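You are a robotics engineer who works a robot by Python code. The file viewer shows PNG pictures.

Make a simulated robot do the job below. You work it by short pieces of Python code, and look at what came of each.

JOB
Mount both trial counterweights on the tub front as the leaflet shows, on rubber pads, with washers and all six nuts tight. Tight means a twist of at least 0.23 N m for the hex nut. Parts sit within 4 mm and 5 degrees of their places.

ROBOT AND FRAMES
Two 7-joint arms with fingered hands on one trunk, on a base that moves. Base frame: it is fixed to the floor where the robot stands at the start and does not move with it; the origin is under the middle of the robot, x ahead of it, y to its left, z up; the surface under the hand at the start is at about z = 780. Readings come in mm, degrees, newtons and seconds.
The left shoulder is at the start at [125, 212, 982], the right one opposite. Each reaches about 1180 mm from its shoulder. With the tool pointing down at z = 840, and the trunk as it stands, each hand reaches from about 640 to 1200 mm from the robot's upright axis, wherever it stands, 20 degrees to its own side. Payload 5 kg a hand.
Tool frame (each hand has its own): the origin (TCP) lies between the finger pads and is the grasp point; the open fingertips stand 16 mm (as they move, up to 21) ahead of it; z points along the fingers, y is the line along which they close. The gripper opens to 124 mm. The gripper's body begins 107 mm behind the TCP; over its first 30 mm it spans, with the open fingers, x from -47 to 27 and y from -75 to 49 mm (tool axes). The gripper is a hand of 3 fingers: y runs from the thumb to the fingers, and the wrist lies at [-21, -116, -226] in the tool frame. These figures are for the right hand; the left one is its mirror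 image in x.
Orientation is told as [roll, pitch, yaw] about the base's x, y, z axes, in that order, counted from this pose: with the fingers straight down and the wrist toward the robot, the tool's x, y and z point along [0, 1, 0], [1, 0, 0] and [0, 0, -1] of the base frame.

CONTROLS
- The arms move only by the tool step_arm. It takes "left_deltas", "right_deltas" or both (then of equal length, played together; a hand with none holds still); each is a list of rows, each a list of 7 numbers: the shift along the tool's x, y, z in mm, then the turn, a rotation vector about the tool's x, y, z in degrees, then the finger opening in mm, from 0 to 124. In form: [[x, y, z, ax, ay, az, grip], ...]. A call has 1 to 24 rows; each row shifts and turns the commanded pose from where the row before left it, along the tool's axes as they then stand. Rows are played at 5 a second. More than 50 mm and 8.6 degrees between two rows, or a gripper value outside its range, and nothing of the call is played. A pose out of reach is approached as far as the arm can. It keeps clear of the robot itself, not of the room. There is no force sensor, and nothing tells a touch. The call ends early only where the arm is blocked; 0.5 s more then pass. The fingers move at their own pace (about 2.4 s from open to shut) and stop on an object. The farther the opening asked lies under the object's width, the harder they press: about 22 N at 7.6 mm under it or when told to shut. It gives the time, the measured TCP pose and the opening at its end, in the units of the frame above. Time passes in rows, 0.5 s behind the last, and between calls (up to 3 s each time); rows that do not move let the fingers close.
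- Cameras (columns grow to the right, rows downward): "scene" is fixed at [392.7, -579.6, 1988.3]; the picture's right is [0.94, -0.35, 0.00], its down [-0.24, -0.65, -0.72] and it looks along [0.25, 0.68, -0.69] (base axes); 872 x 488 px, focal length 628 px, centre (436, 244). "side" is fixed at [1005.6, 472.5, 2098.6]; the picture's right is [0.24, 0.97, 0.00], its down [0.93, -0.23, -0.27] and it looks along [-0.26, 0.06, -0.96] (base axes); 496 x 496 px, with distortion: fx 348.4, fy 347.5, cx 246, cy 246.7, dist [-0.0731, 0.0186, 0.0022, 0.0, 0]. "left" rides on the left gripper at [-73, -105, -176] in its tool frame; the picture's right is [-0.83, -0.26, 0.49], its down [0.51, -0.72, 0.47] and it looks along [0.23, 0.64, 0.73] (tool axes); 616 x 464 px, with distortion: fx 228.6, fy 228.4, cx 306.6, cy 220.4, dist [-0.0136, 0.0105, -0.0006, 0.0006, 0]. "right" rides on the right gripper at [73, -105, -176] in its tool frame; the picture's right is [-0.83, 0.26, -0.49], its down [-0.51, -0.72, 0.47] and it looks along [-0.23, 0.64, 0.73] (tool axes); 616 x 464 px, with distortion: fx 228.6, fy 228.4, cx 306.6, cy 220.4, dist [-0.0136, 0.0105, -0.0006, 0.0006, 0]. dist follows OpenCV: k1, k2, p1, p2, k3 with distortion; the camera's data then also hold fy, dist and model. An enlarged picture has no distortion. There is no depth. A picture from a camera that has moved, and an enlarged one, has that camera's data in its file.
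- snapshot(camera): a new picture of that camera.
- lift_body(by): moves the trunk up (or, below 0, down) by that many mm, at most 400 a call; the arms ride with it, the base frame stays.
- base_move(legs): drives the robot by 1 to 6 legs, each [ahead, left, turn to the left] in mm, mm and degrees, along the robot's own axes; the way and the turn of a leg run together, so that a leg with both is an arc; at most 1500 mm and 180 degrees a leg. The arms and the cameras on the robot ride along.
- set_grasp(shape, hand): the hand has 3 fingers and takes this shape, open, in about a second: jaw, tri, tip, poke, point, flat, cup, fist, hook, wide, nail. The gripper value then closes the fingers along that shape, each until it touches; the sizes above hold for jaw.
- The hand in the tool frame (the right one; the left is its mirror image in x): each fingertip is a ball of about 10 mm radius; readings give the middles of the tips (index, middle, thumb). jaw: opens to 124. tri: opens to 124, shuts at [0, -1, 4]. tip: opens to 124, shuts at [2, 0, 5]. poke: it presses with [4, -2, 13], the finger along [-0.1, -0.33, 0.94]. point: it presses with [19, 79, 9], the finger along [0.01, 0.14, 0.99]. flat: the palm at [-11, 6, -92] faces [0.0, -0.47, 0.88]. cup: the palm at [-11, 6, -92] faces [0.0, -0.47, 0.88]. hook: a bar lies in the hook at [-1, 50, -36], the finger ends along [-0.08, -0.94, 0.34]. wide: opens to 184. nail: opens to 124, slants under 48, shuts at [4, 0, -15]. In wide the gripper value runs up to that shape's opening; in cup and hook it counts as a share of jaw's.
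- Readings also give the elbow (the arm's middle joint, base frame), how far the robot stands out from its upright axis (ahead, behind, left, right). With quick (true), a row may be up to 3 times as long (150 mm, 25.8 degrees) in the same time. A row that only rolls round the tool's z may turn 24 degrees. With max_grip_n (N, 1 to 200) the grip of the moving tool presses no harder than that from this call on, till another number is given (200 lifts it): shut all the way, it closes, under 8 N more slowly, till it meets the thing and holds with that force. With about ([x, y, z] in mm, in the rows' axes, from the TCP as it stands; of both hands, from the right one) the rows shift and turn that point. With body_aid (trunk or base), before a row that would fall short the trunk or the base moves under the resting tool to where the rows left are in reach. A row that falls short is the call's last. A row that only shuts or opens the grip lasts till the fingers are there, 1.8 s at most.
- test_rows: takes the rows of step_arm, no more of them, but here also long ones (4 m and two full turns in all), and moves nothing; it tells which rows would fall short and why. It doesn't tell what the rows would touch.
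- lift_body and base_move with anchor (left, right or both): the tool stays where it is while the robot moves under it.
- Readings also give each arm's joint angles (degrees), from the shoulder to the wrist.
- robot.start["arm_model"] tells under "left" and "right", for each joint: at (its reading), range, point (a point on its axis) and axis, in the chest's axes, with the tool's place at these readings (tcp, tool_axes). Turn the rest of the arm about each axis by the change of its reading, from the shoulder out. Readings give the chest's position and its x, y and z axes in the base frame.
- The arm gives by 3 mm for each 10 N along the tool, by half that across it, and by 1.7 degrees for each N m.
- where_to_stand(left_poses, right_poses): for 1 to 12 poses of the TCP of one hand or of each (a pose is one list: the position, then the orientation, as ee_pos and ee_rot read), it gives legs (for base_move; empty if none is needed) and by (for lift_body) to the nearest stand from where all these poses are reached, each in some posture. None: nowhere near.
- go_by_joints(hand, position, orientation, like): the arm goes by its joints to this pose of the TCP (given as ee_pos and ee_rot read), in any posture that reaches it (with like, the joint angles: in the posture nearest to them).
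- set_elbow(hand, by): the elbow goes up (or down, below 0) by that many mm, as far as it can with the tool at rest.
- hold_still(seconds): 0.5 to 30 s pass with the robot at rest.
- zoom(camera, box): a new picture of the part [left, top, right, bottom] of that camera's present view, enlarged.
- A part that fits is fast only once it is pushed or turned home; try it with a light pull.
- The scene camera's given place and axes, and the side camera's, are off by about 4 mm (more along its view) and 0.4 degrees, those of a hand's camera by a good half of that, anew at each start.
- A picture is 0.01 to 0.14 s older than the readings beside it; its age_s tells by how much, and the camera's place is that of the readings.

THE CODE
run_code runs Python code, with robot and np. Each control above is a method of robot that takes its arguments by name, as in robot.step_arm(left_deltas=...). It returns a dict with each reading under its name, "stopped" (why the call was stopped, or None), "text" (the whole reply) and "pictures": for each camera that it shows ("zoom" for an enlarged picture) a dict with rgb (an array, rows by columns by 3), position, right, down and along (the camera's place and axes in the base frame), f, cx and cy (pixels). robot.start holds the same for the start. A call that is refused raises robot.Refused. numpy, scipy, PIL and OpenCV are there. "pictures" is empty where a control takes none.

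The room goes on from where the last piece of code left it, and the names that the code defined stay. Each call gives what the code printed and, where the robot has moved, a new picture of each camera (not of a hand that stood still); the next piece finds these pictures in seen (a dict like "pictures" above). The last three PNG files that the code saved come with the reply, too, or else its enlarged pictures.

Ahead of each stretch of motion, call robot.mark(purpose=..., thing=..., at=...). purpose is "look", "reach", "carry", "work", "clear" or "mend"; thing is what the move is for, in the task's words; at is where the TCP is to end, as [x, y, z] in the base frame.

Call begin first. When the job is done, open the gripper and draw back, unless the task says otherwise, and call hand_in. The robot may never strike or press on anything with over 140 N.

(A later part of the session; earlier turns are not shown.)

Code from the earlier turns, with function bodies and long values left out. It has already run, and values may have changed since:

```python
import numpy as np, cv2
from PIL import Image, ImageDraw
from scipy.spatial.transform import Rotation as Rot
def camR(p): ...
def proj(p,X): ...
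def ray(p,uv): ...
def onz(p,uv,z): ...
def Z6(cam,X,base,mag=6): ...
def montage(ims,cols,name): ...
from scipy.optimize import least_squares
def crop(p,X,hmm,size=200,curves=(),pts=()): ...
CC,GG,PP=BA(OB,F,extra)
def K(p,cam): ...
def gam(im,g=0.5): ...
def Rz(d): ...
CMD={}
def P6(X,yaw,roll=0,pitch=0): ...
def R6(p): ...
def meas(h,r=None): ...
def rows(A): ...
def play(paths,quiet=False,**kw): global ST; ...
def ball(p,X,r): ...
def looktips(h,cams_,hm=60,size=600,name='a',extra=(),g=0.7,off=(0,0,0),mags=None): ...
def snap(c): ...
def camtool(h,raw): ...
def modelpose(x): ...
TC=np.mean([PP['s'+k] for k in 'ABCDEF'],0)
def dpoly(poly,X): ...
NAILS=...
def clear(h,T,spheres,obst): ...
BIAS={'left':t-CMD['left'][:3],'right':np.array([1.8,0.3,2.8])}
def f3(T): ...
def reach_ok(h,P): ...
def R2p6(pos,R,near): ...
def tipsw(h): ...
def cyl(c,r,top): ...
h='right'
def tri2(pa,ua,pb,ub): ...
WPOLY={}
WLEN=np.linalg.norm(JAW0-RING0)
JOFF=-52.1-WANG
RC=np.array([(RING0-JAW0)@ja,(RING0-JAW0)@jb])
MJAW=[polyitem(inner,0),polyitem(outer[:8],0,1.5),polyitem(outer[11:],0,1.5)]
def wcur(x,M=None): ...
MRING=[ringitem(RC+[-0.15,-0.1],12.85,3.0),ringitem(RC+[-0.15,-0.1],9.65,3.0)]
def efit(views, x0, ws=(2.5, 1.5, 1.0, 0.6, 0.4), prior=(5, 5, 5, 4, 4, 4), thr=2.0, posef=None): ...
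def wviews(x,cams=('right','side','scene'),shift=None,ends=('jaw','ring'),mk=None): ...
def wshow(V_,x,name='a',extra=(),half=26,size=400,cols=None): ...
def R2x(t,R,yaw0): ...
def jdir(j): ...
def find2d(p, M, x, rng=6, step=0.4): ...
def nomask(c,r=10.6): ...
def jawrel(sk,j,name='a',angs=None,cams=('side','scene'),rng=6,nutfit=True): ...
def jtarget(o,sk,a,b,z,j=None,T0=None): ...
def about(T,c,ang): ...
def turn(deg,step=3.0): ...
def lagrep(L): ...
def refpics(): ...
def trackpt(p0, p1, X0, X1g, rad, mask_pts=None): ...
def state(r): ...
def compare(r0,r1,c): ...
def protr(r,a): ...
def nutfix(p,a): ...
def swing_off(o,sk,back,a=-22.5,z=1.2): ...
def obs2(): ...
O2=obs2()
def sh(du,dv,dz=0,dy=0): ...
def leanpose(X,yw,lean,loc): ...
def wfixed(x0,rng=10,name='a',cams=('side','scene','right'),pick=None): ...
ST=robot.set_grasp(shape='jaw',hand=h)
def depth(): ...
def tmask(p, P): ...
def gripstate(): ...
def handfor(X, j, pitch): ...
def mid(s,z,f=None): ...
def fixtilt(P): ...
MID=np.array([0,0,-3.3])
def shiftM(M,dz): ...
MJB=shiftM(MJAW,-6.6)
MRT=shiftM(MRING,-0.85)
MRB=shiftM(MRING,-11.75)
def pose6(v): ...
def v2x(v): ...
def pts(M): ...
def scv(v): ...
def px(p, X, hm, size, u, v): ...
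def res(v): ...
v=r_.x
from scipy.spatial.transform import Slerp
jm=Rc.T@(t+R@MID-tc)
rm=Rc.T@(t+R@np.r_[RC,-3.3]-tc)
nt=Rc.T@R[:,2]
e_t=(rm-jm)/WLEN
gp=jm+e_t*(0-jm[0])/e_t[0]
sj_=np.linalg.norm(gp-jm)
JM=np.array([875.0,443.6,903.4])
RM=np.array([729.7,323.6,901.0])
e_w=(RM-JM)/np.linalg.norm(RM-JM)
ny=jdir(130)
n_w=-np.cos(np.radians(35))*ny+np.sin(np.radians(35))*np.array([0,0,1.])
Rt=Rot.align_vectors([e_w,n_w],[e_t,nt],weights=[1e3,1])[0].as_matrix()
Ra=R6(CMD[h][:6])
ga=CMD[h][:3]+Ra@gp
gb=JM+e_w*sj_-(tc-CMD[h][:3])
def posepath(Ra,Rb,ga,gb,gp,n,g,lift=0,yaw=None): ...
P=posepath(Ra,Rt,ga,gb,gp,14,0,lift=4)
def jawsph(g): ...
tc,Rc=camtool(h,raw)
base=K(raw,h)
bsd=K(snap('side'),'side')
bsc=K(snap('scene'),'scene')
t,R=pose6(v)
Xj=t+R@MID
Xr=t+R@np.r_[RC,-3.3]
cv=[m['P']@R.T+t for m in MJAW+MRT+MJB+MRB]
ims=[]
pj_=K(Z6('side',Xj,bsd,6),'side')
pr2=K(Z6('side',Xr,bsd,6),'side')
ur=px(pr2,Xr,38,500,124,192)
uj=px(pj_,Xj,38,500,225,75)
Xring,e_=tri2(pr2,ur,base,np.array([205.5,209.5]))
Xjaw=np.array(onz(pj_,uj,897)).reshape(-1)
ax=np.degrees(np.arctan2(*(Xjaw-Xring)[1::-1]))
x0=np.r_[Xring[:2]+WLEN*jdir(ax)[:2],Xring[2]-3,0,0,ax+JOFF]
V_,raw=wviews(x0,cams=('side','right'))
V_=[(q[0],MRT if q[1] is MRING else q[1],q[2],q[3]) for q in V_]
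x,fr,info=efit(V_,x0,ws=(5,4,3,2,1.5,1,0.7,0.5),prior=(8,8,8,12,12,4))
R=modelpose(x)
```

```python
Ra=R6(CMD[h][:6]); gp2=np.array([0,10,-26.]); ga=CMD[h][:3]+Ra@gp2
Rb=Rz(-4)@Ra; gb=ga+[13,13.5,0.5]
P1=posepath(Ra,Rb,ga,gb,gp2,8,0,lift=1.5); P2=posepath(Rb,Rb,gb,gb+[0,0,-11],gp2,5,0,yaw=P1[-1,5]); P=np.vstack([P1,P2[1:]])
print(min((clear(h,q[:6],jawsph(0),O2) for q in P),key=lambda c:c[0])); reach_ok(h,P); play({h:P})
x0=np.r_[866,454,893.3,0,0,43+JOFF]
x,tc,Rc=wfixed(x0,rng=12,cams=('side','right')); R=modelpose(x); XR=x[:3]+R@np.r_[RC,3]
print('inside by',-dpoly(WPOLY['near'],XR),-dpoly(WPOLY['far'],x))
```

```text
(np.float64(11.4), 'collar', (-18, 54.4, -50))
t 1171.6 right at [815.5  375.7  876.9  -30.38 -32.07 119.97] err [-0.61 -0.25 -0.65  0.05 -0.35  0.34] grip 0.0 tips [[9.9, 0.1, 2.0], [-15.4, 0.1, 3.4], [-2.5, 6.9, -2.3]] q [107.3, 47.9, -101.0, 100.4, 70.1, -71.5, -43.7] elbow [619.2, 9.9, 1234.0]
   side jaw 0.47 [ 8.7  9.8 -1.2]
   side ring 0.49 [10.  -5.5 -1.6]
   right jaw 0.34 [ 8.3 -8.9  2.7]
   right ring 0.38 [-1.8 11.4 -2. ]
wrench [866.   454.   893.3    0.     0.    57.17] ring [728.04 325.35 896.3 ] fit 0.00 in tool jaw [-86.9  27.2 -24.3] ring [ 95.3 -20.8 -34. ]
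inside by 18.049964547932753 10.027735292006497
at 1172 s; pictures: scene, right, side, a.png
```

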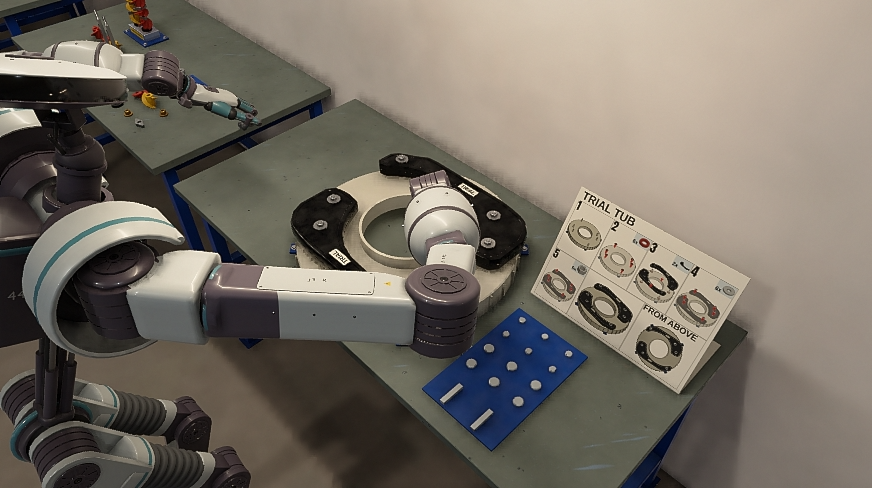

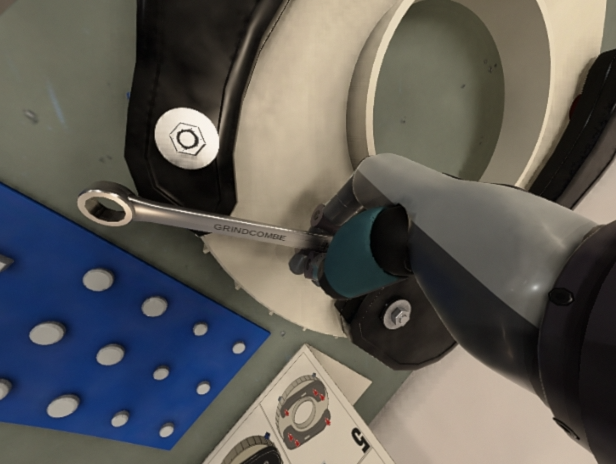

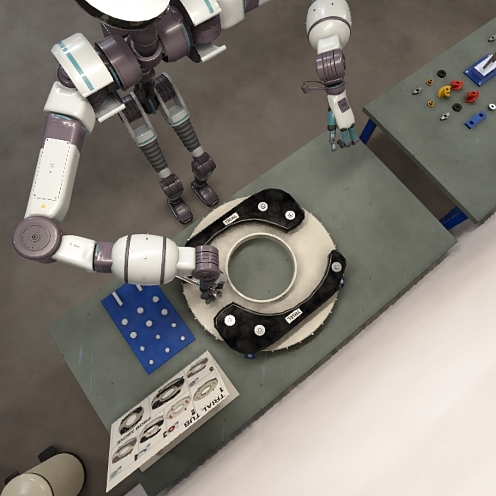

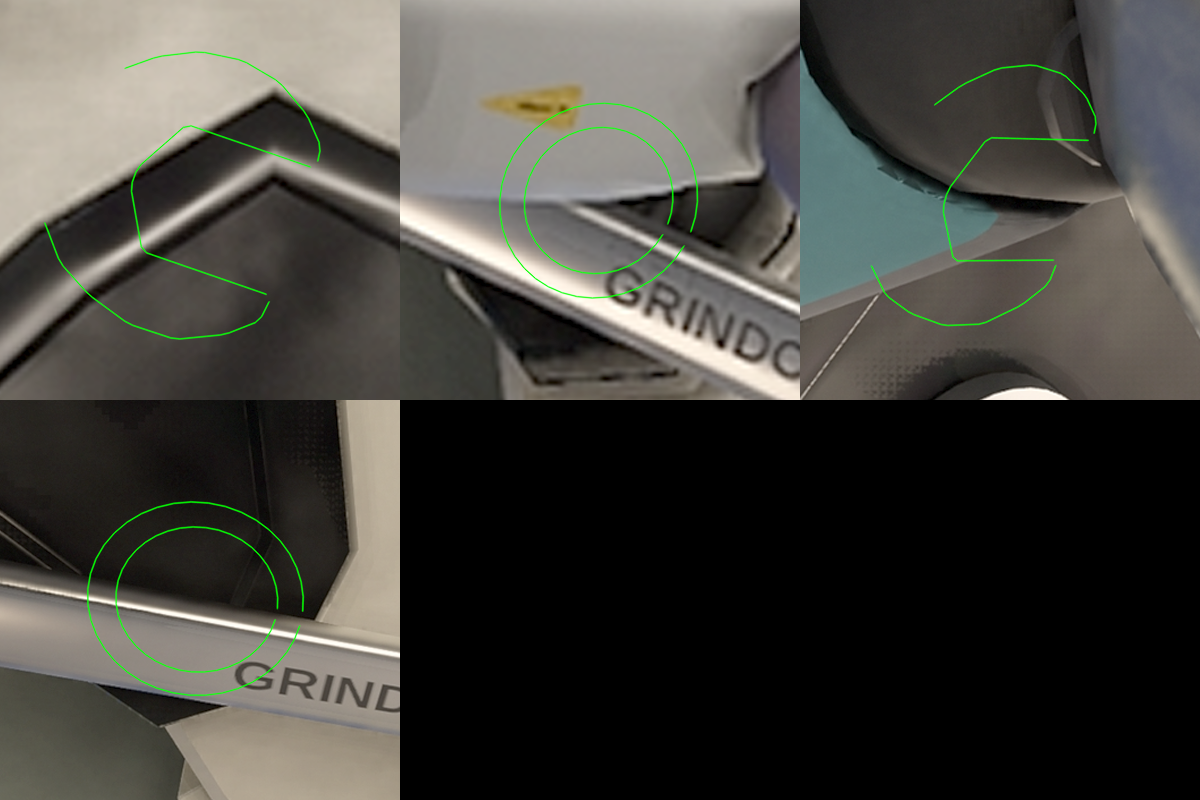

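```python
raw=snap(h); tc,Rc=camtool(h,raw); base=K(raw,h); bsd=K(snap('side'),'side')
Xm=np.array([765,360,890.])
Image.fromarray(cv2.resize(gam(K(Z6('side',Xm,bsd,5),'side')['rgb'],0.7),None,fx=2,fy=2,interpolation=cv2.INTER_CUBIC)).save('a.png')
Image.fromarray(cv2.resize(gam(raw['rgb'],0.7),None,fx=2,fy=2,interpolation=cv2.INTER_CUBIC)).save('b.png')
print(np.abs(raw['rgb'].astype(int)-seen['right']['rgb']).mean(), onz(base,np.array([103,206.]),900))
```

```text
3.9567496081504703 [[700.45 278.99 900.  ]]
at 1172 s; pictures: a.png, b.png
```

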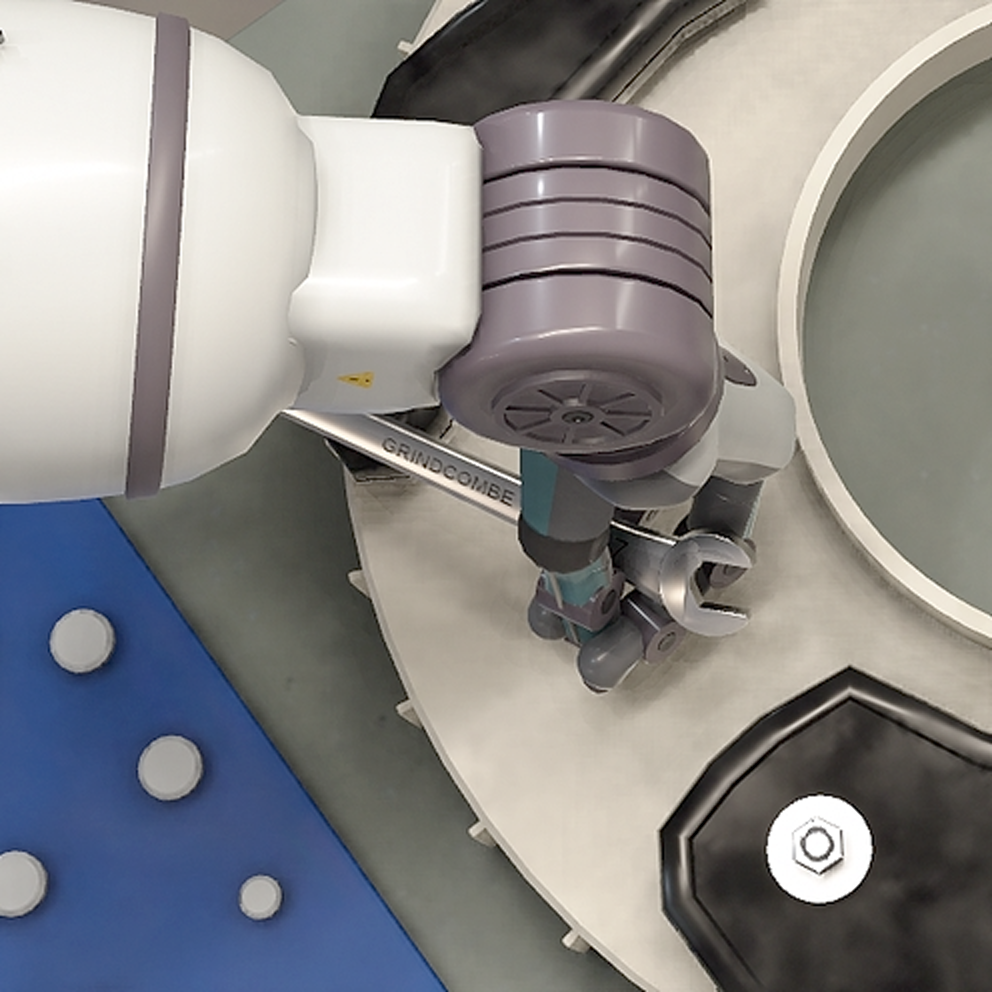

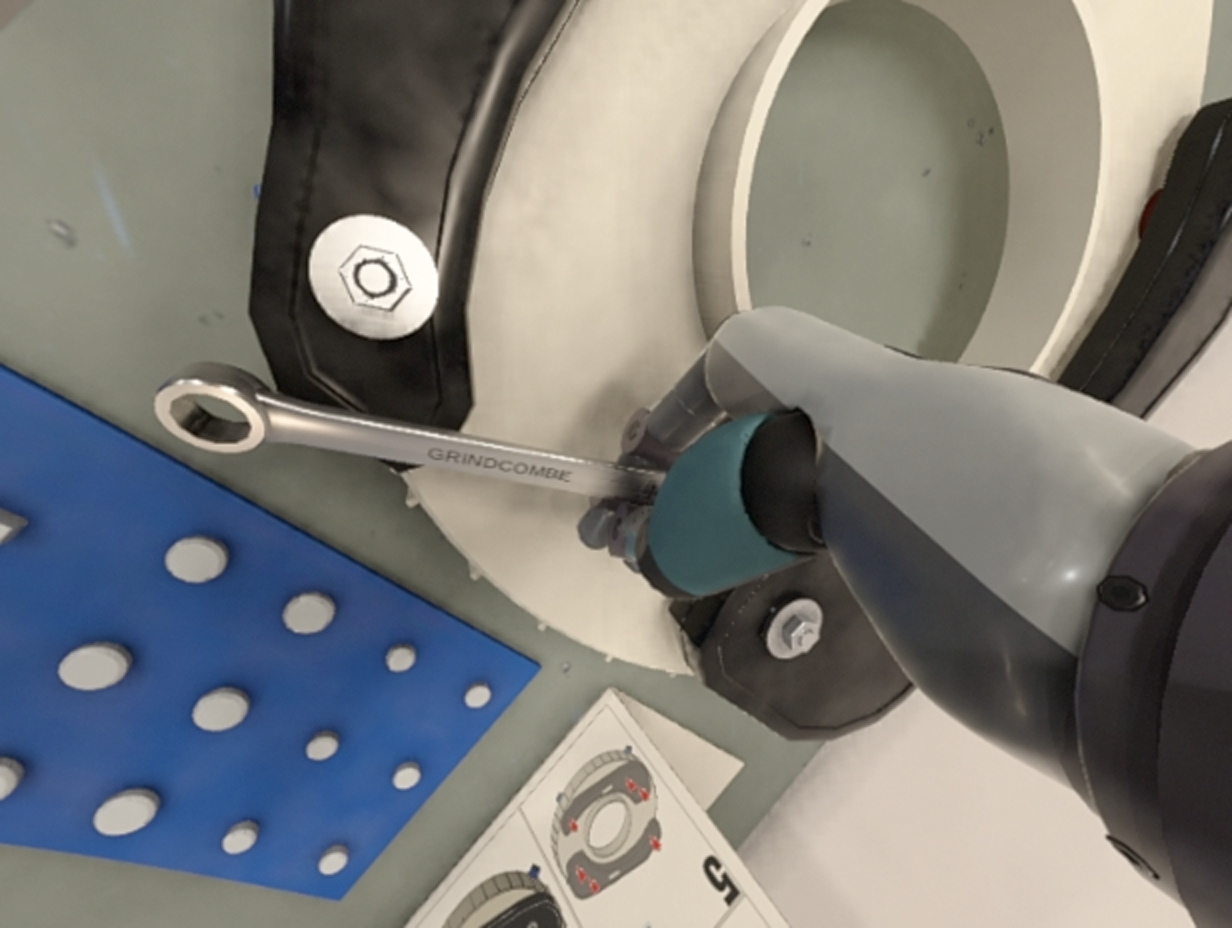

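```python
import inspect
bs={c:K(snap(c),c) for c in ('scene','side','right')}
Xw=np.array([765,348,895.])
ims=[]
for c in ('scene','side'):
    z=K(Z6(c,Xw,bs[c],3),c); ims.append(gam(crop(z,Xw,150,800,[])[0],0.8))
montage(ims,2,'a')
from PIL import Image
Image.fromarray(bs['right']['rgb']).resize((1232,928),Image.LANCZOS).save('b.png')
```

```text
at 1172 s; pictures: a.png, b.png
```

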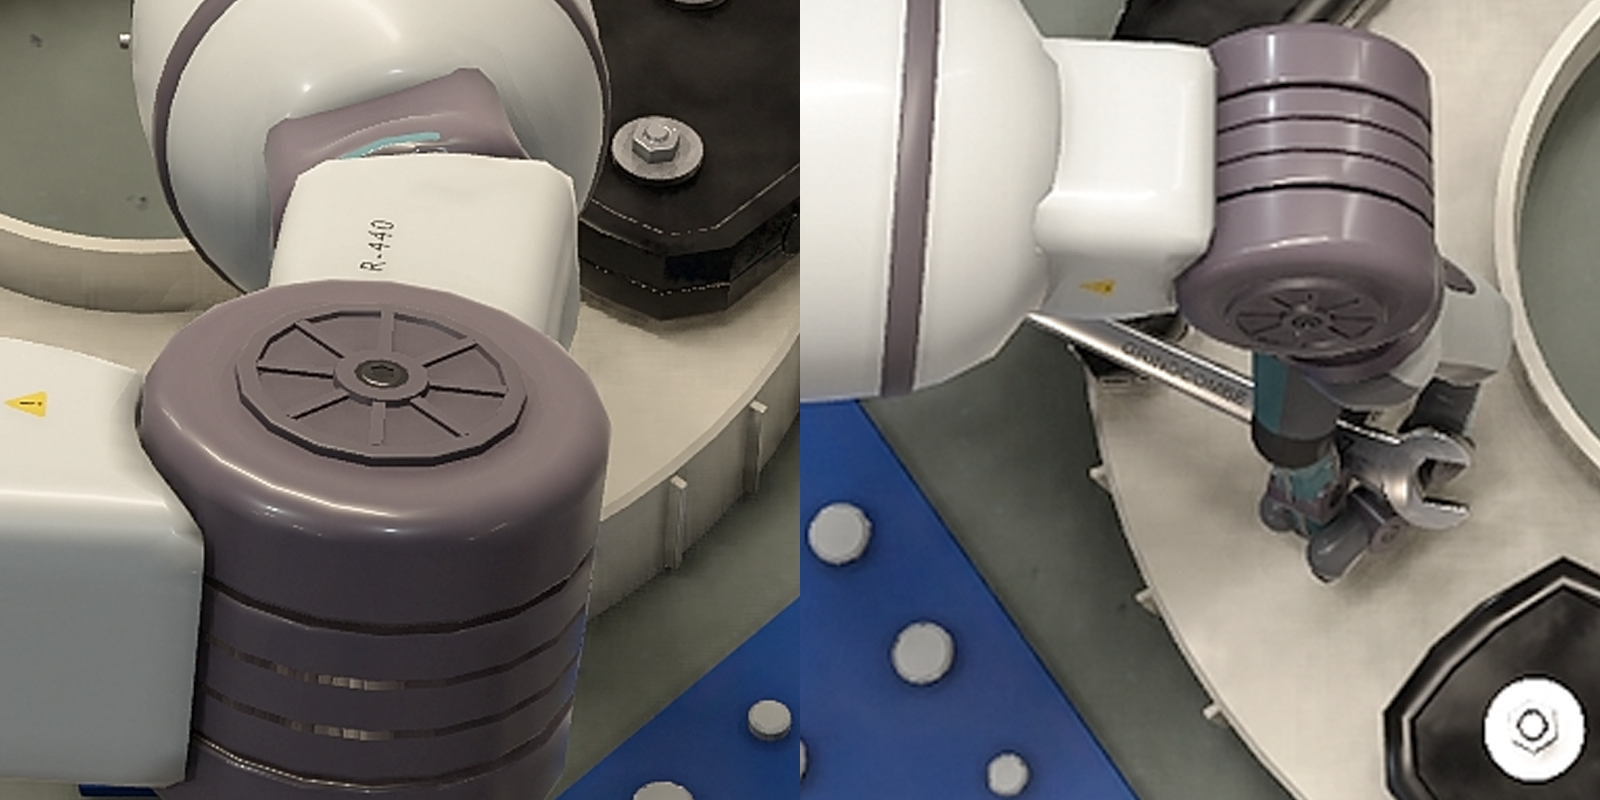

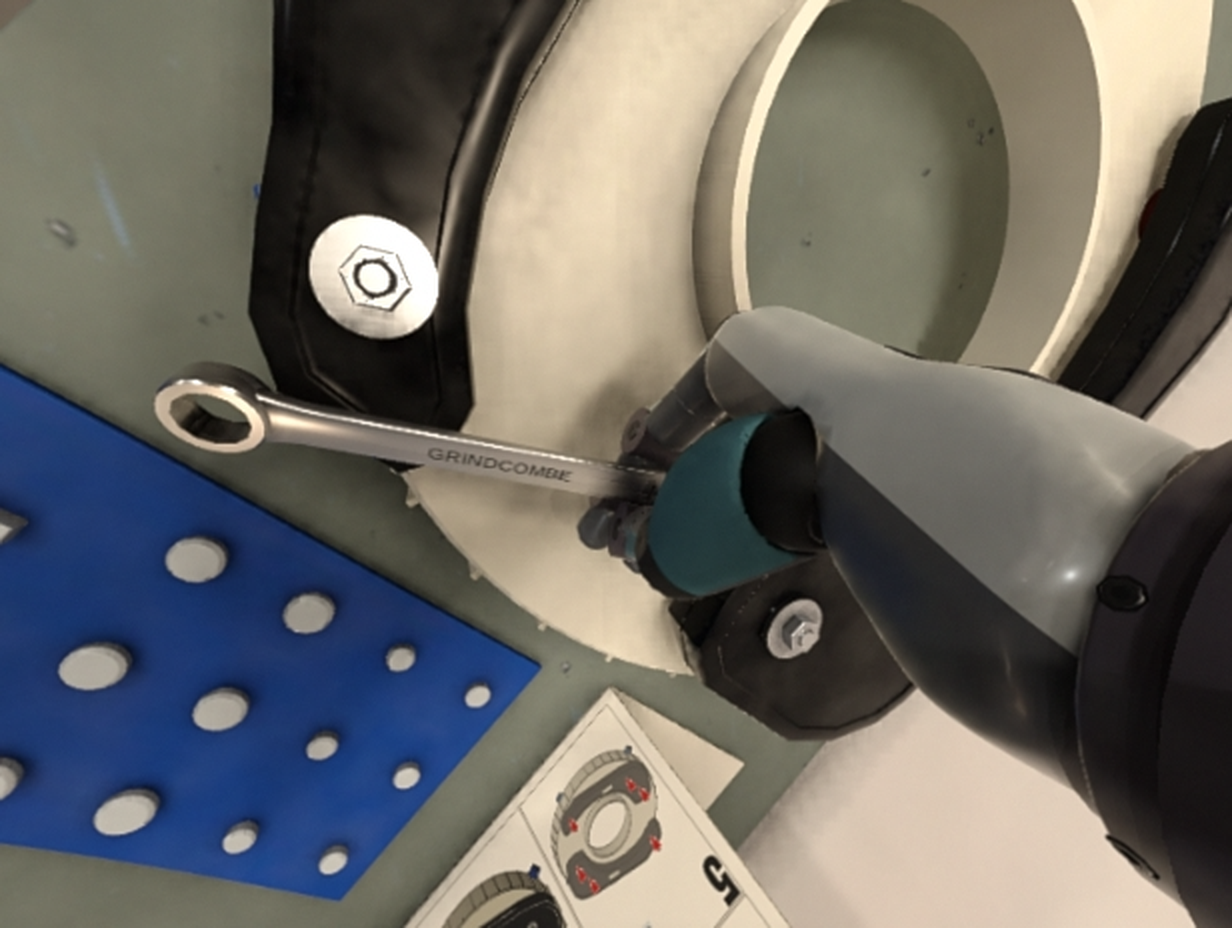

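```python
print({k:v for k,v in ST.items() if k.startswith('right')})
print(meas(h), tipsw(h))
Xj=np.array([828,416,893.]); Xr=np.array([700,279,900.])
zs=K(Z6('side',np.array([812,398,890.]),bs['side'],6),'side')
zr=K(Z6('right',Xr+[15,15,0],bs['right'],4),'right')
zr2=K(Z6('right',np.array([800,385,890.]),bs['right'],4),'right')
T_=tipsw(h)
Image.fromarray(gam(crop(zs,np.array([812,398,890.]),70,1000,[ball(zs,t,10) for t in T_])[0],0.7)).save('a.png')
Image.fromarray(gam(zr['rgb'],0.8)).resize((1232,928),Image.LANCZOS).save('b.png')
Image.fromarray(gam(zr2['rgb'],0.6)).resize((1232,928),Image.LANCZOS).save('c.png')
print(WPOLY['near'].round(0)[::max(1,len(WPOLY['near'])//60)])
```

```text
{'right_ee_pos': [815.5, 375.7, 876.9], 'right_ee_rot': [-15.5, 41.9, 114.0], 'right_grip_width': 0.0, 'right_shape': 'jaw', 'right_fingertips': [[9.9, 0.1, 2.0], [-15.4, 0.1, 3.4], [-2.5, 6.9, -2.3]], 'right_joint angles': [107.3, 47.9, -101.0, 100.4, 70.1, -71.5, -43.7], 'right_elbow': [619.2, 9.9, 1234.0], "right joints allow a turn about the tool's z of": [270.0, -160.0]}
[815.5  375.7  876.9  -30.38 -32.07 119.97] [[808.48 369.32 873.43]
 [829.63 382.69 877.46]
 [814.27 382.88 874.44]]
[[615. 801.]
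 [591. 806.]
 [549. 789.]
 [508. 770.]
 [482. 743.]
 [469. 707.]
 [470. 677.]
 [482. 624.]
 [501. 579.]
 [532. 508.]
 [566. 435.]
 [590. 376.]
 [604. 353.]
 [636. 333.]
 [680. 300.]
 [703. 294.]
 [747. 313.]
 [747. 330.]
 [735. 345.]
 [711. 354.]
 [680. 373.]
 [643. 406.]
 [606. 457.]
 [584. 519.]
 [577. 569.]
 [582. 619.]
 [593. 649.]
 [618. 683.]
 [652. 725.]
 [643. 758.]
 [631. 781.]]
at 1172 s; pictures: a.png, b.png, c.png
```

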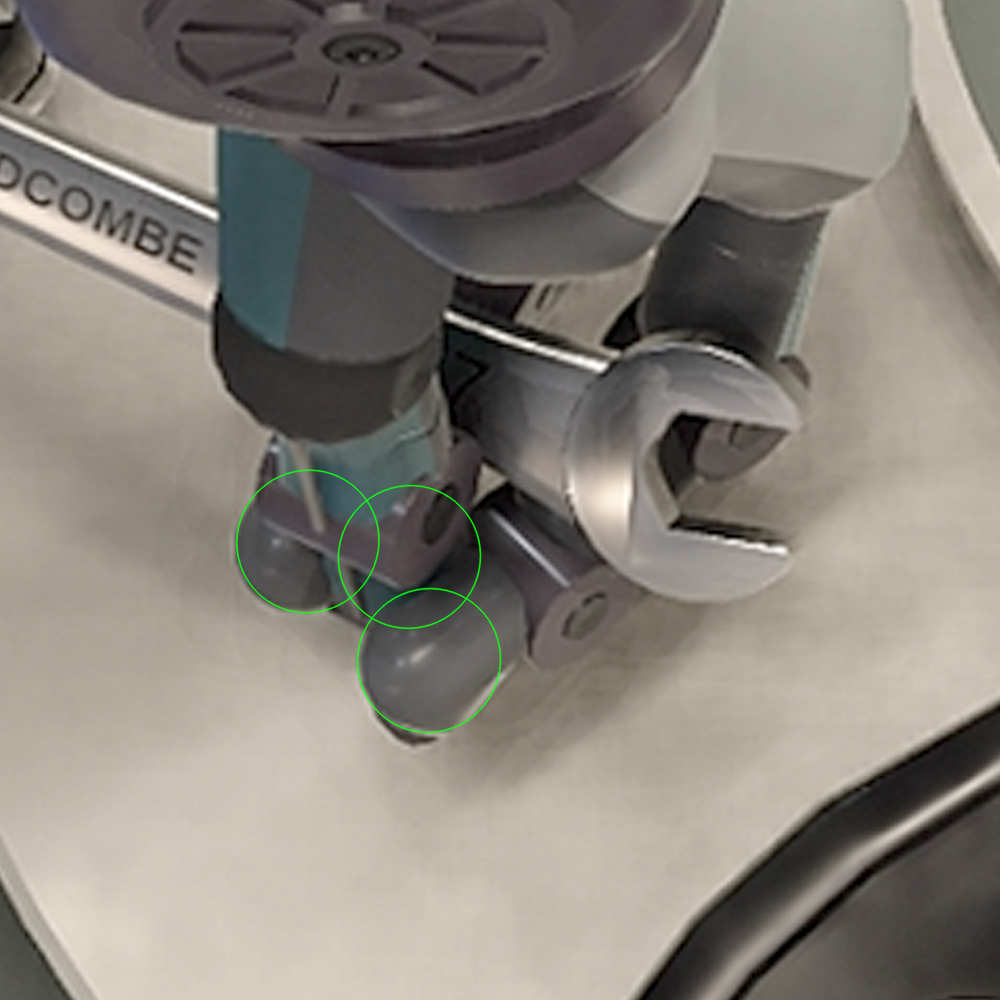

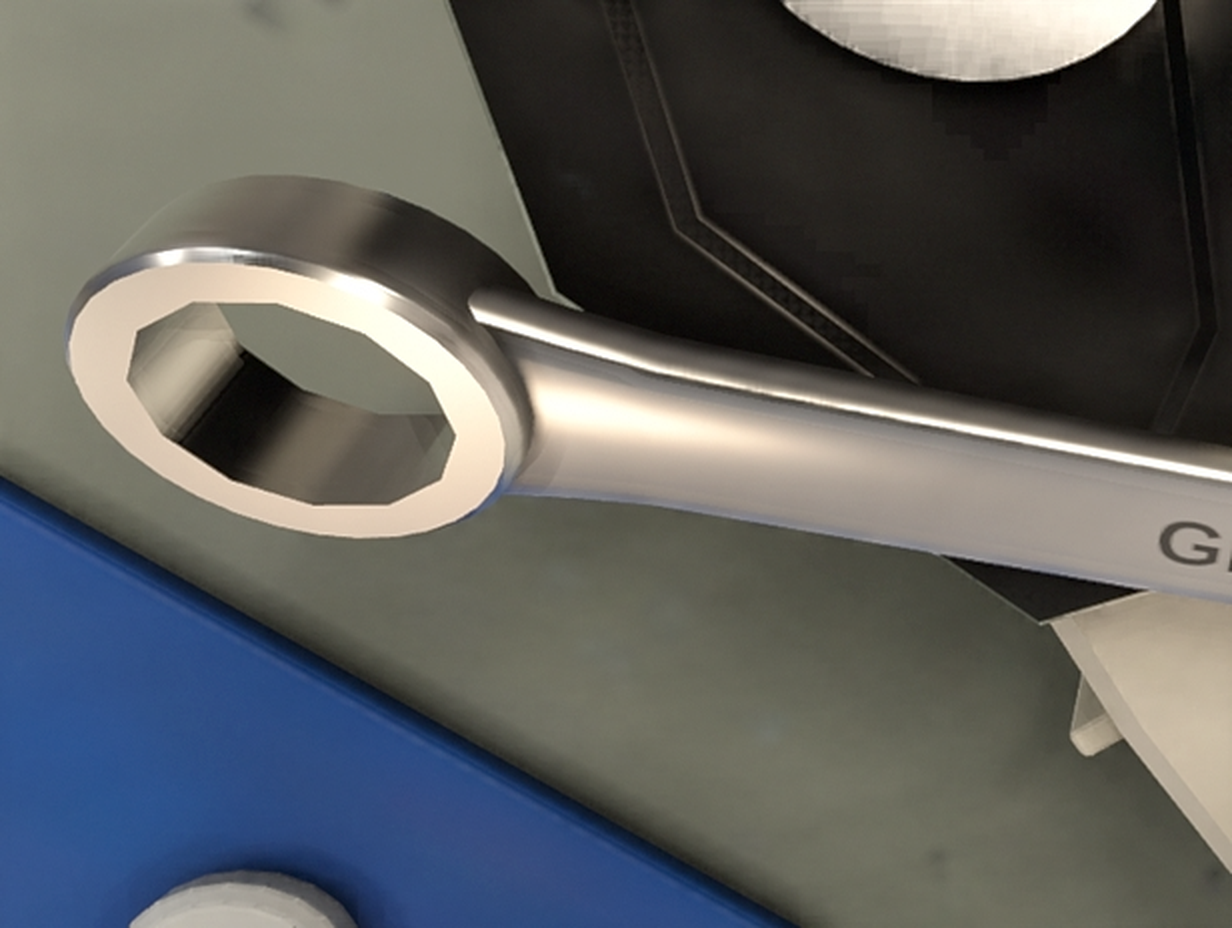

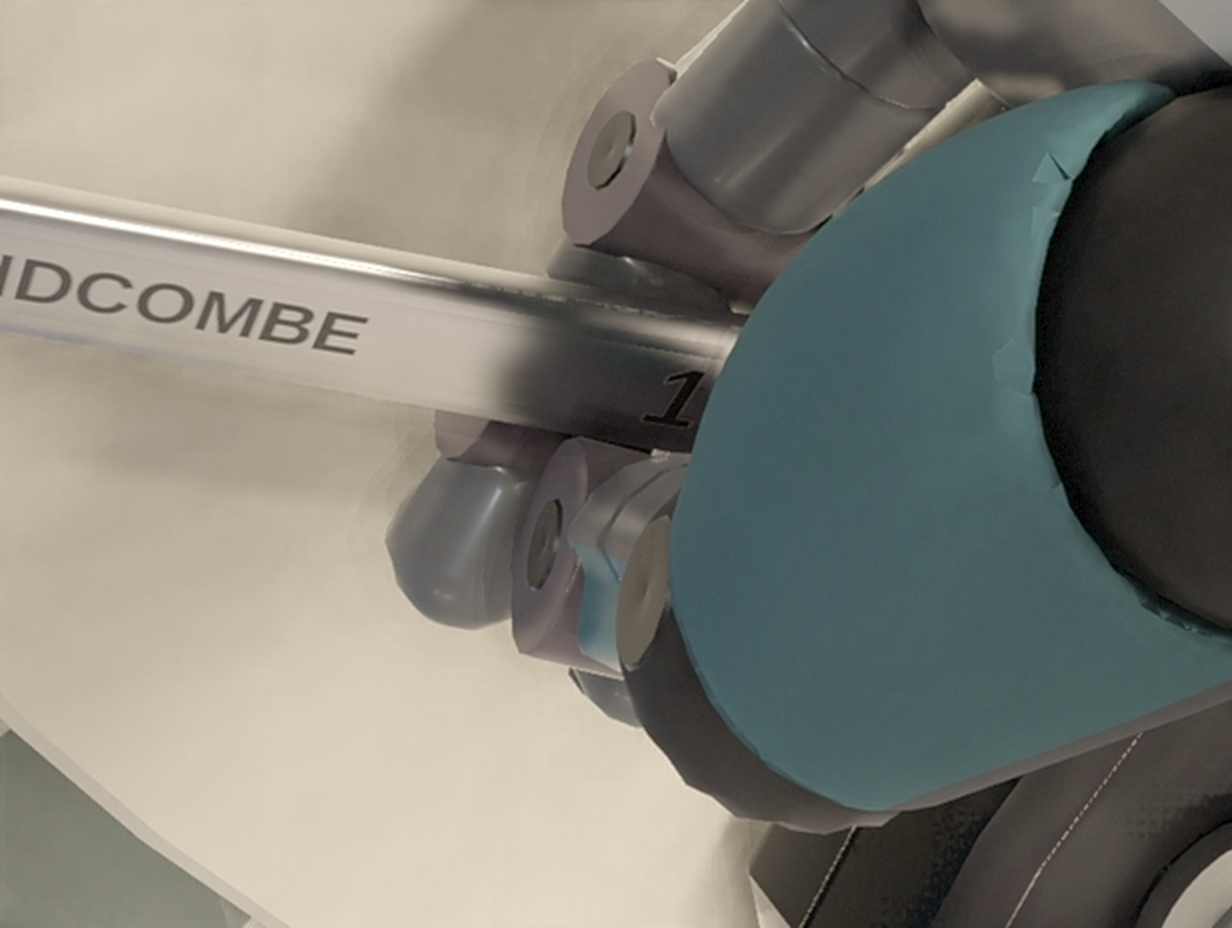

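```python
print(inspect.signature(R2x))
# hand-picked points
zr['cam']='right'
def rayw(p,u):
    r=np.array(ray(p,np.array(u,float))).reshape(-1); return r/np.linalg.norm(r)
# ring top-face centre in zr (b.png is 2x of 616x464)
print(zr['rgb'].shape, zs['rgb'].shape)
cr=np.array([290,396])/2*zr['rgb'].shape[1]/616
for z in (890,895,900,905): print(z,onz(zr,cr,z))
res_=[]
for roll in (-30,-20,-10,0,10,20,30):
    x0=np.array([828,416,897,0,0,47+14.2])
    ax=np.r_[np.cos(np.radians(47)),np.sin(np.radians(47)),0]
    Rw=Rot.from_rotvec(np.radians(roll)*ax).as_matrix()@modelpose(x0)
    xx=R2x(x0[:3],Rw,61.2); res_.append((roll,xx.round(1)))
print(res_)
cj=crop(zs,np.array([812,398,890.]),70,1000,[])
print(type(cj),len(cj),[type(a) for a in cj], cj[1] if len(cj)>1 else None)
```

```text
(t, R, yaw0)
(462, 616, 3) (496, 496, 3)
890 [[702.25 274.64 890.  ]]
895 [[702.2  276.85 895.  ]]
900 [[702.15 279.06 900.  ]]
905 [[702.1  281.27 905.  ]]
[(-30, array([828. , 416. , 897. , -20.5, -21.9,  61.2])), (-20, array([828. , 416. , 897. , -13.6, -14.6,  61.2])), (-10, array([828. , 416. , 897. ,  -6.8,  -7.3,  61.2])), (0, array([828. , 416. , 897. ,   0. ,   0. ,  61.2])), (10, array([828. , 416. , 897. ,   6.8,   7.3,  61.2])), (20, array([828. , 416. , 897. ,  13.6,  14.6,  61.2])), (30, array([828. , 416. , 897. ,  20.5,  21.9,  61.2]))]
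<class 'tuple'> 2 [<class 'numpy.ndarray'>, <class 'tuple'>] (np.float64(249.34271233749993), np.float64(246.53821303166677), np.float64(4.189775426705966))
at 1172 s; pictures: none, as the robot has not moved
```

```python
zs['cam']='side'
# jaw centre pixel from the crop picture: about (745,480)
o0,o1,sc_=cj[1]
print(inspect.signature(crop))
c_=proj(zs,np.array([812,398,890.]))[0]; 
hw=70*zs['f']/((np.array([812,398,890.])-zs['position'])@camR(zs)[2])
uj=c_+(np.array([742,482])-500)/500*hw
best=[]
for roll in (-30,-20,-10,0,10,20):
  for zj in (893,900):
    Xj=onz(zs,uj,zj)[0]; Xr=onz(zr,cr,900)[0]
    a=np.degrees(np.arctan2(*(Xj-Xr)[[1,0]])); x0=np.r_[Xj,0,0,a+14.2]
    ax=np.r_[np.cos(np.radians(a)),np.sin(np.radians(a)),0]
    Rw=Rot.from_rotvec(np.radians(roll)*ax).as_matrix()@modelpose(x0); xx=R2x(Xj,Rw,a+14.2)
    # align ring on its ray
    def rs(y):
        R=modelpose(y); return np.r_[np.cross(y[:3]+R@np.r_[RC,2.1]-zr['position'],rayw(zr,cr)),np.cross(y[:3]-zs['position'],rayw(zs,uj)),(y-xx)/[9,9,3,3,3,9]]
    x1=least_squares(rs,xx).x
    x,fr,info=efit([(zs,MJAW,0.3,None),(zr,MRING,0.2,None)],x1,ws=(2.0,1.5,1,0.7,0.5),prior=(3,3,3,4,4,2))
    R=modelpose(x); e=R@np.r_[RC,0]/WLEN; n=R[:,2]; side=np.cross(n,e)
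    best.append((fr,x)); print(roll,zj,'fit %.2f'%fr,x.round(1),'ring',(x[:3]+R@np.r_[RC,2.1]).round(1),'roll %.1f'%np.degrees(np.arcsin(side[2])))
best.sort(key=lambda a:-a[0]); xw=best[0][1]
montage([gam(crop(zs,xw[:3],45,700,wcur(xw))[0],0.7),gam(crop(zr,xw[:3]+modelpose(xw)@np.r_[RC*0.92,0],35,700,wcur(xw))[0],0.7)],2,'a')
```

```text
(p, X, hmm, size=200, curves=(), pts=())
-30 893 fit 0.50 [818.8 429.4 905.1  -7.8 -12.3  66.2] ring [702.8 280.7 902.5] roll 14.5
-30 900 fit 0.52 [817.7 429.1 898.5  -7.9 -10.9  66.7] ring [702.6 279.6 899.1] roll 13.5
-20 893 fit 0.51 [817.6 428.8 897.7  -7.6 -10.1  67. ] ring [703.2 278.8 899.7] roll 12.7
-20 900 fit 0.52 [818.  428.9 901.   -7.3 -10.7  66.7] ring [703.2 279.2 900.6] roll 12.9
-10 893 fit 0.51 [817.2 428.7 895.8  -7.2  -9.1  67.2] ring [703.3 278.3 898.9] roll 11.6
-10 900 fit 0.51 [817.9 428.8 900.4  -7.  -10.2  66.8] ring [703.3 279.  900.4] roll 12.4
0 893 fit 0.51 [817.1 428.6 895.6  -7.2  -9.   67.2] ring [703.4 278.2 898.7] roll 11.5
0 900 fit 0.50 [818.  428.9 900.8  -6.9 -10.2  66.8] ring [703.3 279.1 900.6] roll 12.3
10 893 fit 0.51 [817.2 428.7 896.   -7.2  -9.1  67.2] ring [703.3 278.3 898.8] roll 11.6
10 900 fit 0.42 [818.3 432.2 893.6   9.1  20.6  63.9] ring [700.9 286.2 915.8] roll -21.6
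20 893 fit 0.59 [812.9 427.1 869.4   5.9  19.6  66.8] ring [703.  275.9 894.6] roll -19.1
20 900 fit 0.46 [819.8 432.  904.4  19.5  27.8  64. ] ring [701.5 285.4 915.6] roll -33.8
at 1172 s; pictures: a.png
```

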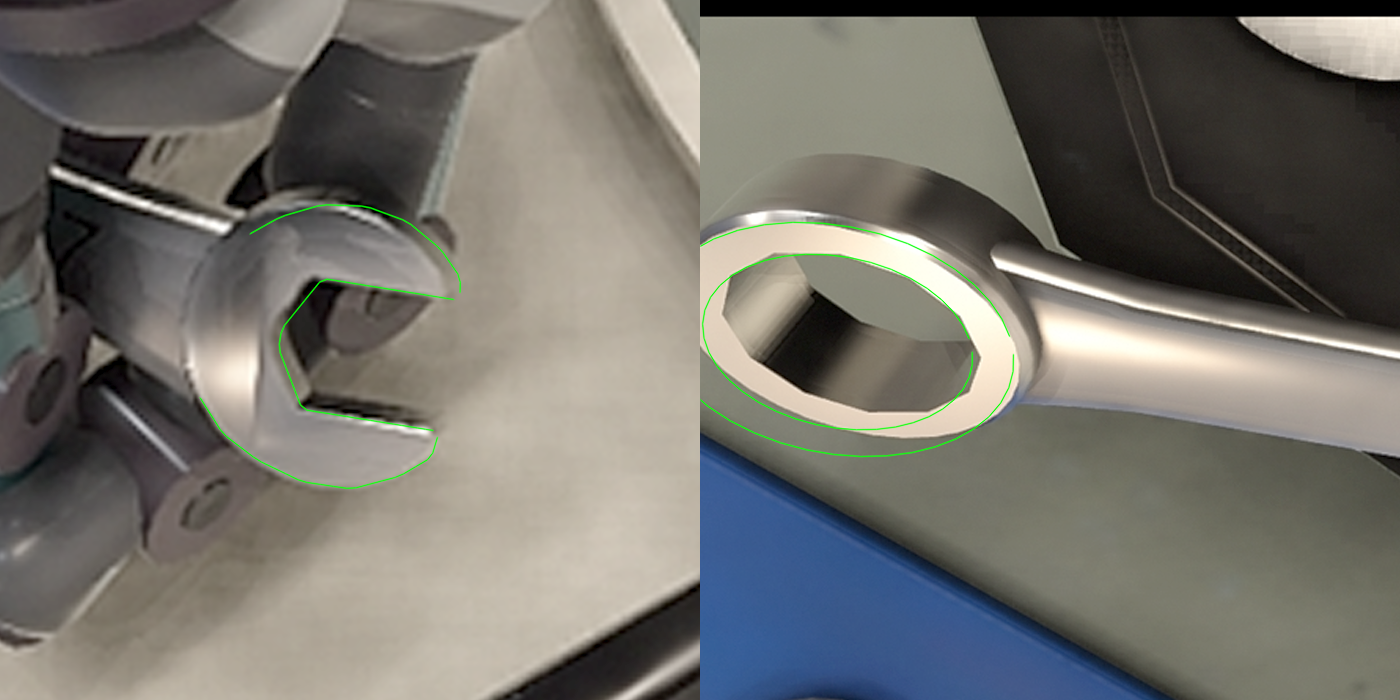

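```python
print([(m['P'].shape, m['P'][:,2].min(), np.linalg.norm(m['P'][:,:2]-RC,axis=1).mean().round(2)) for m in MRING])
# points on the edge of the ring's flat top face (b.png, 2x), outer and inner corners
outer=np.array([[68,345],[80,305],[125,272],[200,262],[290,272],[370,302],[440,350],[492,410],[505,465],[485,505],[430,532],[350,538],[260,520],[170,480],[100,420]])/2
inner=np.array([[127,378],[135,330],[190,303],[275,303],[370,330],[430,377],[456,436],[447,480],[395,505],[315,505],[235,482],[165,437]])/2
def rs(y,w=1):
    R=modelpose(y); c=y[:3]+R@np.r_[RC,2.15]; n=R[:,2]; out=[]
    for pts,r in ((inner,y[6]),(outer,y[7])):
        for u in pts:
            d=rayw(zr,u); X=zr['position']+d*((c-zr['position'])@n)/(d@n); out.append((np.linalg.norm(X-c)-r)/0.2)
    return np.r_[out,np.cross(y[:3]-zs['position'],rayw(zs,uj))/0.7,(y[6]-RIN)/0.05]
rr=[np.linalg.norm(m['P'][:,:2]-RC,axis=1).mean() for m in MRING]; RIN=min(rr)
for st in ([817,428.7,896,-7,-9,67],[813,427,880,6,19,67]):
    so=least_squares(lambda y:rs(y),np.r_[st,RIN,max(rr)]); y=so.x
    R=modelpose(y); e=R@np.r_[RC,0]/WLEN; n=R[:,2]; side=np.cross(n,e)
    print(y.round(2),'ring',(y[:3]+R@np.r_[RC,2.1]).round(1),'roll %.1f'%np.degrees(np.arcsin(side[2])),'cost',so.cost.round(1))
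xw=y[:6]
montage([gam(crop(zs,xw[:3],45,700,wcur(xw))[0],0.7),gam(crop(zr,xw[:3]+modelpose(xw)@np.r_[RC*0.92,0],35,700,wcur(xw))[0],0.7)],2,'a')
```

```text
[((40, 3), np.float64(3.0), np.float64(12.85)), ((40, 3), np.float64(3.0), np.float64(9.65))]
[818.95 429.43 909.35  19.63  21.67  66.5    9.58  12.34] ring [703.  280.7 904. ] roll -29.1 cost 21.9
[818.95 429.43 909.35  19.63  21.67  66.5    9.58  12.34] ring [703.  280.7 904. ] roll -29.1 cost 21.9
at 1172 s; pictures: a.png
```

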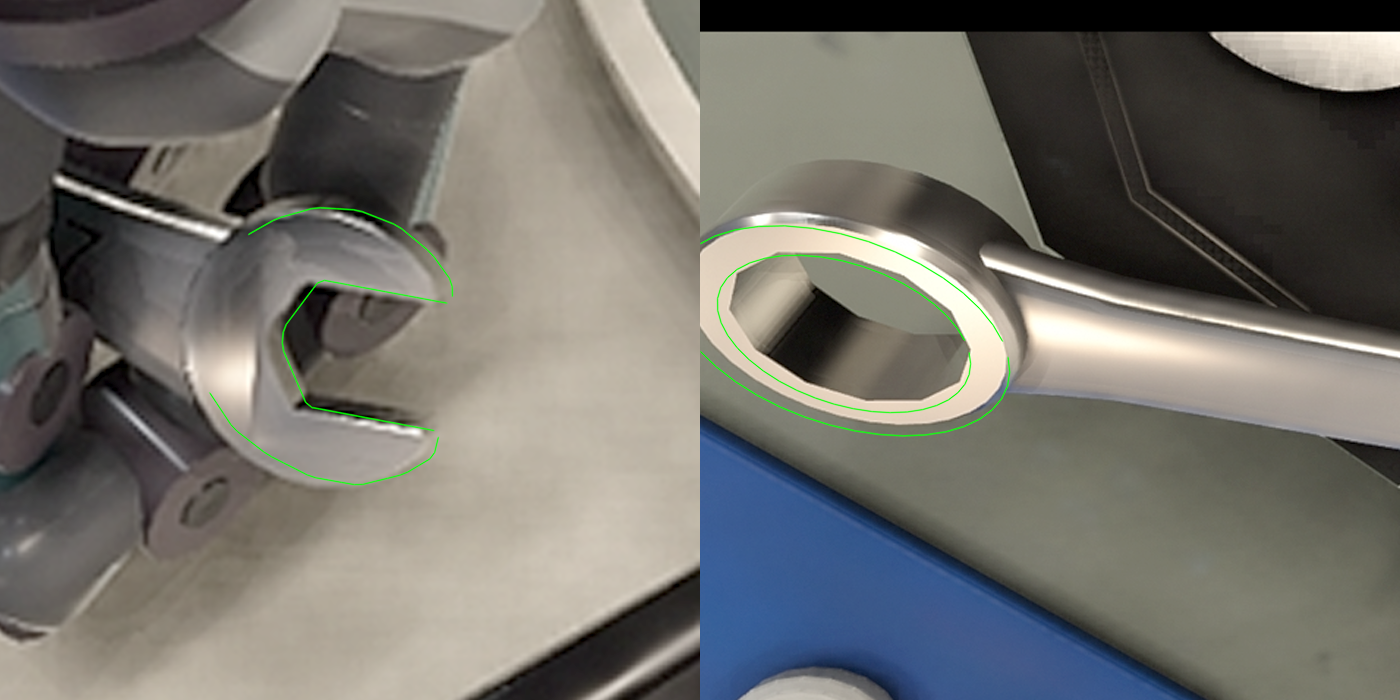

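```python
m=meas(h); Rm=R6(m); print(Rm.round(2))
def onplane(p,u,xt):
    d=rayw(p,u); o=Rm.T@(p['position']-m[:3]); dd=Rm.T@d; t=(xt-o[0])/dd[0]; return o+t*dd
def cpx(q): return c_+(np.array(q)-500)/500*hw
for nm,q in (('mid DIP',(587,612)),('mid PIP',(738,437))): 
    for xt in (-25,-28): 
        a=onplane(zs,cpx(q),xt); print(nm,xt,a.round(1),(m[:3]+Rm@a).round(1))
for nm,q,xs in (('idx PIP',(612,150),(18,21)),('thumb DIP',(543,543),(8,11))):
    for xt in xs:
        a=onplane(zr2,np.array(q)/2,xt); print(nm,xt,a.round(1),(m[:3]+Rm@a).round(1))
print('wrench line in tool:')
Rw=modelpose(xw)
for s in (60,100,120,140,160,188):
    X=xw[:3]+Rw@np.r_[RC*(1-s/WLEN),-3.3]; print(s,X.round(1),(Rm.T@(X-m[:3])).round(1))
print(list(O2)); print(NAILS); print(BIAS)
print(WPOLY['far'].round(0))
```

```text
[[-0.81 -0.3   0.51]
 [-0.55  0.68 -0.48]
 [-0.2  -0.67 -0.72]]
mid DIP -25 [-25.   20.4  -4.1] [827.5 405.4 871.2]
mid DIP -28 [-28.   14.5  -9.9] [828.7 405.9 879.8]
mid PIP -25 [-25.   42.4 -27.8] [808.8 431.7 873.5]
mid PIP -28 [-28.   36.4 -33.5] [810.2 432.  882.1]
idx PIP 18 [ 18.   36.6 -26.5] [776.5 403.3 867.9]
idx PIP 21 [ 21.   28.8 -34.7] [772.2 400.3 878.4]
thumb DIP 8 [  8.   -8.  -16.5] [803.1 373.7 892.5]
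thumb DIP 11 [ 11.  -12.5 -23.9] [798.3 372.5 900.3]
wrench line in tool:
60 [738.2 329.6 901.5] [ 83.2 -24.4 -34.7]
100 [762.9 360.9 903.1] [ 45.4 -11.6 -38.3]
120 [775.3 376.6 903.8] [ 26.6  -5.2 -40.1]
140 [787.7 392.3 904.6] [  7.7   1.2 -41.9]
160 [800.  408.  905.4] [-11.1   7.7 -43.7]
188 [817.4 430.  906.4] [-37.5  16.6 -46.3]
['tub', 'leaf', 'near', 'far', 'p0', 'p1', 'p2', 'p5', 'd0', 'd1', 'd2', 'd3', 'qn1', 'qn2', 'qn4', 'qn5', 'r1_0', 'r1_1', 'r1_2', 'r1_3', 'r1_4', 'r1_5', 'r1_6', 'r1_7', 'collar', 'nutA', 'nutB', 'nutC', 'nutD', 'nutE', 'nutF']
[(3, -35, -15, 10), (0, -50, -19, 11), (0, -64, -24, 14), (-3, -62, -45, 14), (-5, -60, -65, 19), (-10, -45, -90, 26), (3, 34, -14, 10), (2, 52, -30, 13), (3, 68, -55, 14), (5, 58, -80, 14), (5, 50, -100, 16), (-14, 20, -40, 13), (-15, 48, -45, 14), (-18, 52, -75, 14), (-20, 50, -100, 16)]
{'left': array([ 0.3, -0.7, -0.3]), 'right': array([-0.6,  0.3,  0.5])}
[[ 890.  390.]
 [ 913.  385.]
 [ 955.  403.]
 [ 997.  421.]
 [1022.  448.]
 [1036.  484.]
 [1035.  515.]
 [1022.  567.]
 [1004.  612.]
 [ 973.  683.]
 [ 939.  756.]
 [ 914.  815.]
 [ 900.  838.]
 [ 868.  858.]
 [ 824.  891.]
 [ 802.  897.]
 [ 758.  878.]
 [ 757.  861.]
 [ 769.  846.]
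 [ 794.  838.]
 [ 825.  818.]
 [ 862.  785.]
 [ 898.  734.]
 [ 921.  672.]
 [ 928.  622.]
 [ 922.  572.]
 [ 911.  542.]
 [ 887.  508.]
 [ 852.  466.]
 [ 861.  433.]
 [ 873.  410.]]
at 1172 s; pictures: none, as the robot has not moved
```

```python
AX=52.2; ev=np.r_[np.cos(np.radians(AX)),np.sin(np.radians(AX)),0]; nv=np.array([-ev[1],ev[0],0]); RG0=np.array([703,280.,0])
def spat(roll):
    Rb=R6(P6([0,0,0],AX+90)); return Rot.from_rotvec(-np.radians(roll)*ev).as_matrix()@Rb
Rb=spat(42); print(Rb.round(2))
Ra=R6(CMD[h][:6]); ga=CMD[h][:3].copy(); print('s,lat',(ga-RG0)@ev,(ga-RG0)@nv)
gb=RG0+135*ev-30*nv+[0,0,875.5]
P=posepath(Ra,Rb,ga,gb,np.zeros(3),12,np.r_[0,np.full(12,25)])
def jaws2(g):
    d=g/2+10
    return [(8,d,5,10),(-16,d,5,10),(0,-d-1,3,10),(8,d+19,-9,11),(-16,d+19,-9,11),(8,0.75*d+42,-35,11),(-16,0.75*d+42,-35,11),(5,50,-100,16),(-20,50,-100,16),(0,-d-12,-20,13),(-3,-0.6*d-38,-50,16),(-10,-45,-90,26),(-8,10,-105,36)]
for q in P[::3]: print(q.round(1),clear(h,q[:6],jaws2(25),O2))
reach_ok(h,P)
```

```text
[[-0.61 -0.59  0.53]
 [-0.79  0.46 -0.41]
 [-0.   -0.67 -0.74]]
s,lat 145.13951408792715 -30.565784275231966
[816.1 375.9 877.6 -30.4 -31.7 119.6   0. ] (np.float64(4.4), 'tub', (8, 41.5, -9))
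[814.8 374.5 877.2 -29.6 -32.1 124.   25. ] (np.float64(4.1), 'tub', (8, 41.5, -9))
[812.8 372.1 876.5 -28.1 -32.7 131.   25. ] (np.float64(3.8), 'tub', (8, 41.5, -9))
[810.7 369.8 875.9 -26.7 -33.  137.9  25. ] (np.float64(3.9), 'tub', (8, 41.5, -9))
[809.4 368.3 875.5 -25.7 -33.2 142.2  25. ] (np.float64(4.0), 'tub', (8, 41.5, -9))
at 1172 s; pictures: scene, side
```

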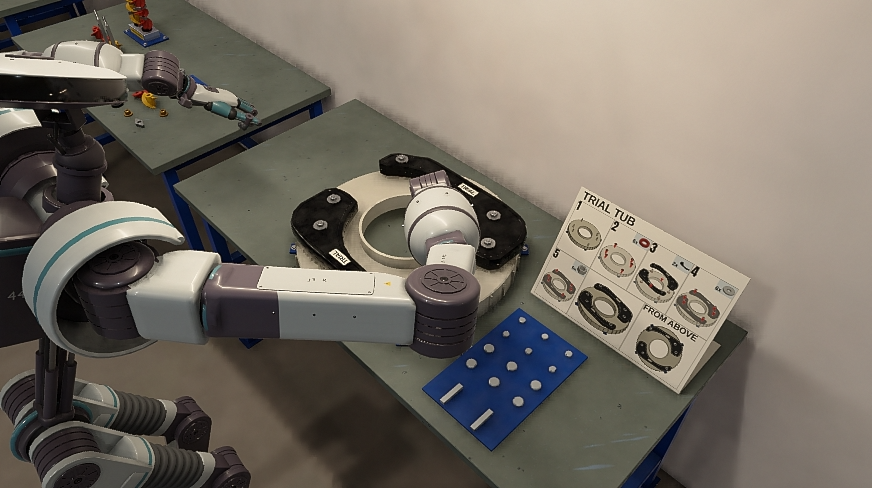

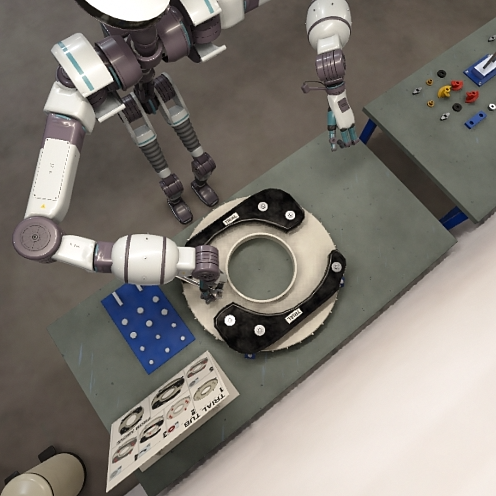

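```python
robot.mark(purpose='mend',thing='wrench',at=[float(v) for v in P[-1,:3].round(0)])
play({h:P})
def lookw(X,Xr,hw1=90,name='a'):
    global bs,zs,zr
    bs={c:K(snap(c),c) for c in ('scene','side','right')}
    zs=K(Z6('side',np.array(X),bs['side'],6),'side'); zs['cam']='side'
    T_=tipsw(h)
    a=gam(crop(zs,np.array(X),hw1,800,[ball(zs,t,10) for t in T_])[0],0.7)
    b=np.array(Image.fromarray(gam(bs['right']['rgb'],0.8)).resize((1062,800),Image.LANCZOS))
    montage([b,a],2,name)
lookw([795,385,880],None); print(ST['right_fingertips'],meas(h))
```

```text
t 1174.3 right at [808.3  368.4  875.9  -25.57 -33.2  142.18] err [-1.15  0.12  0.4   0.18 -0.01 -0.02] grip 26.1 tips [[8.9, 21.4, 5.1], [-15.6, 22.3, 3.8], [-0.4, -23.3, 3.2]] q [108.3, 46.2, -102.3, 97.1, 79.6, -76.4, -66.4] elbow [623.1, 23.4, 1241.5]
[[8.9, 21.4, 5.1], [-15.6, 22.3, 3.8], [-0.4, -23.3, 3.2]] [808.3  368.4  875.9  -25.57 -33.2  142.18]
at 1175 s; pictures: scene, right, side
```

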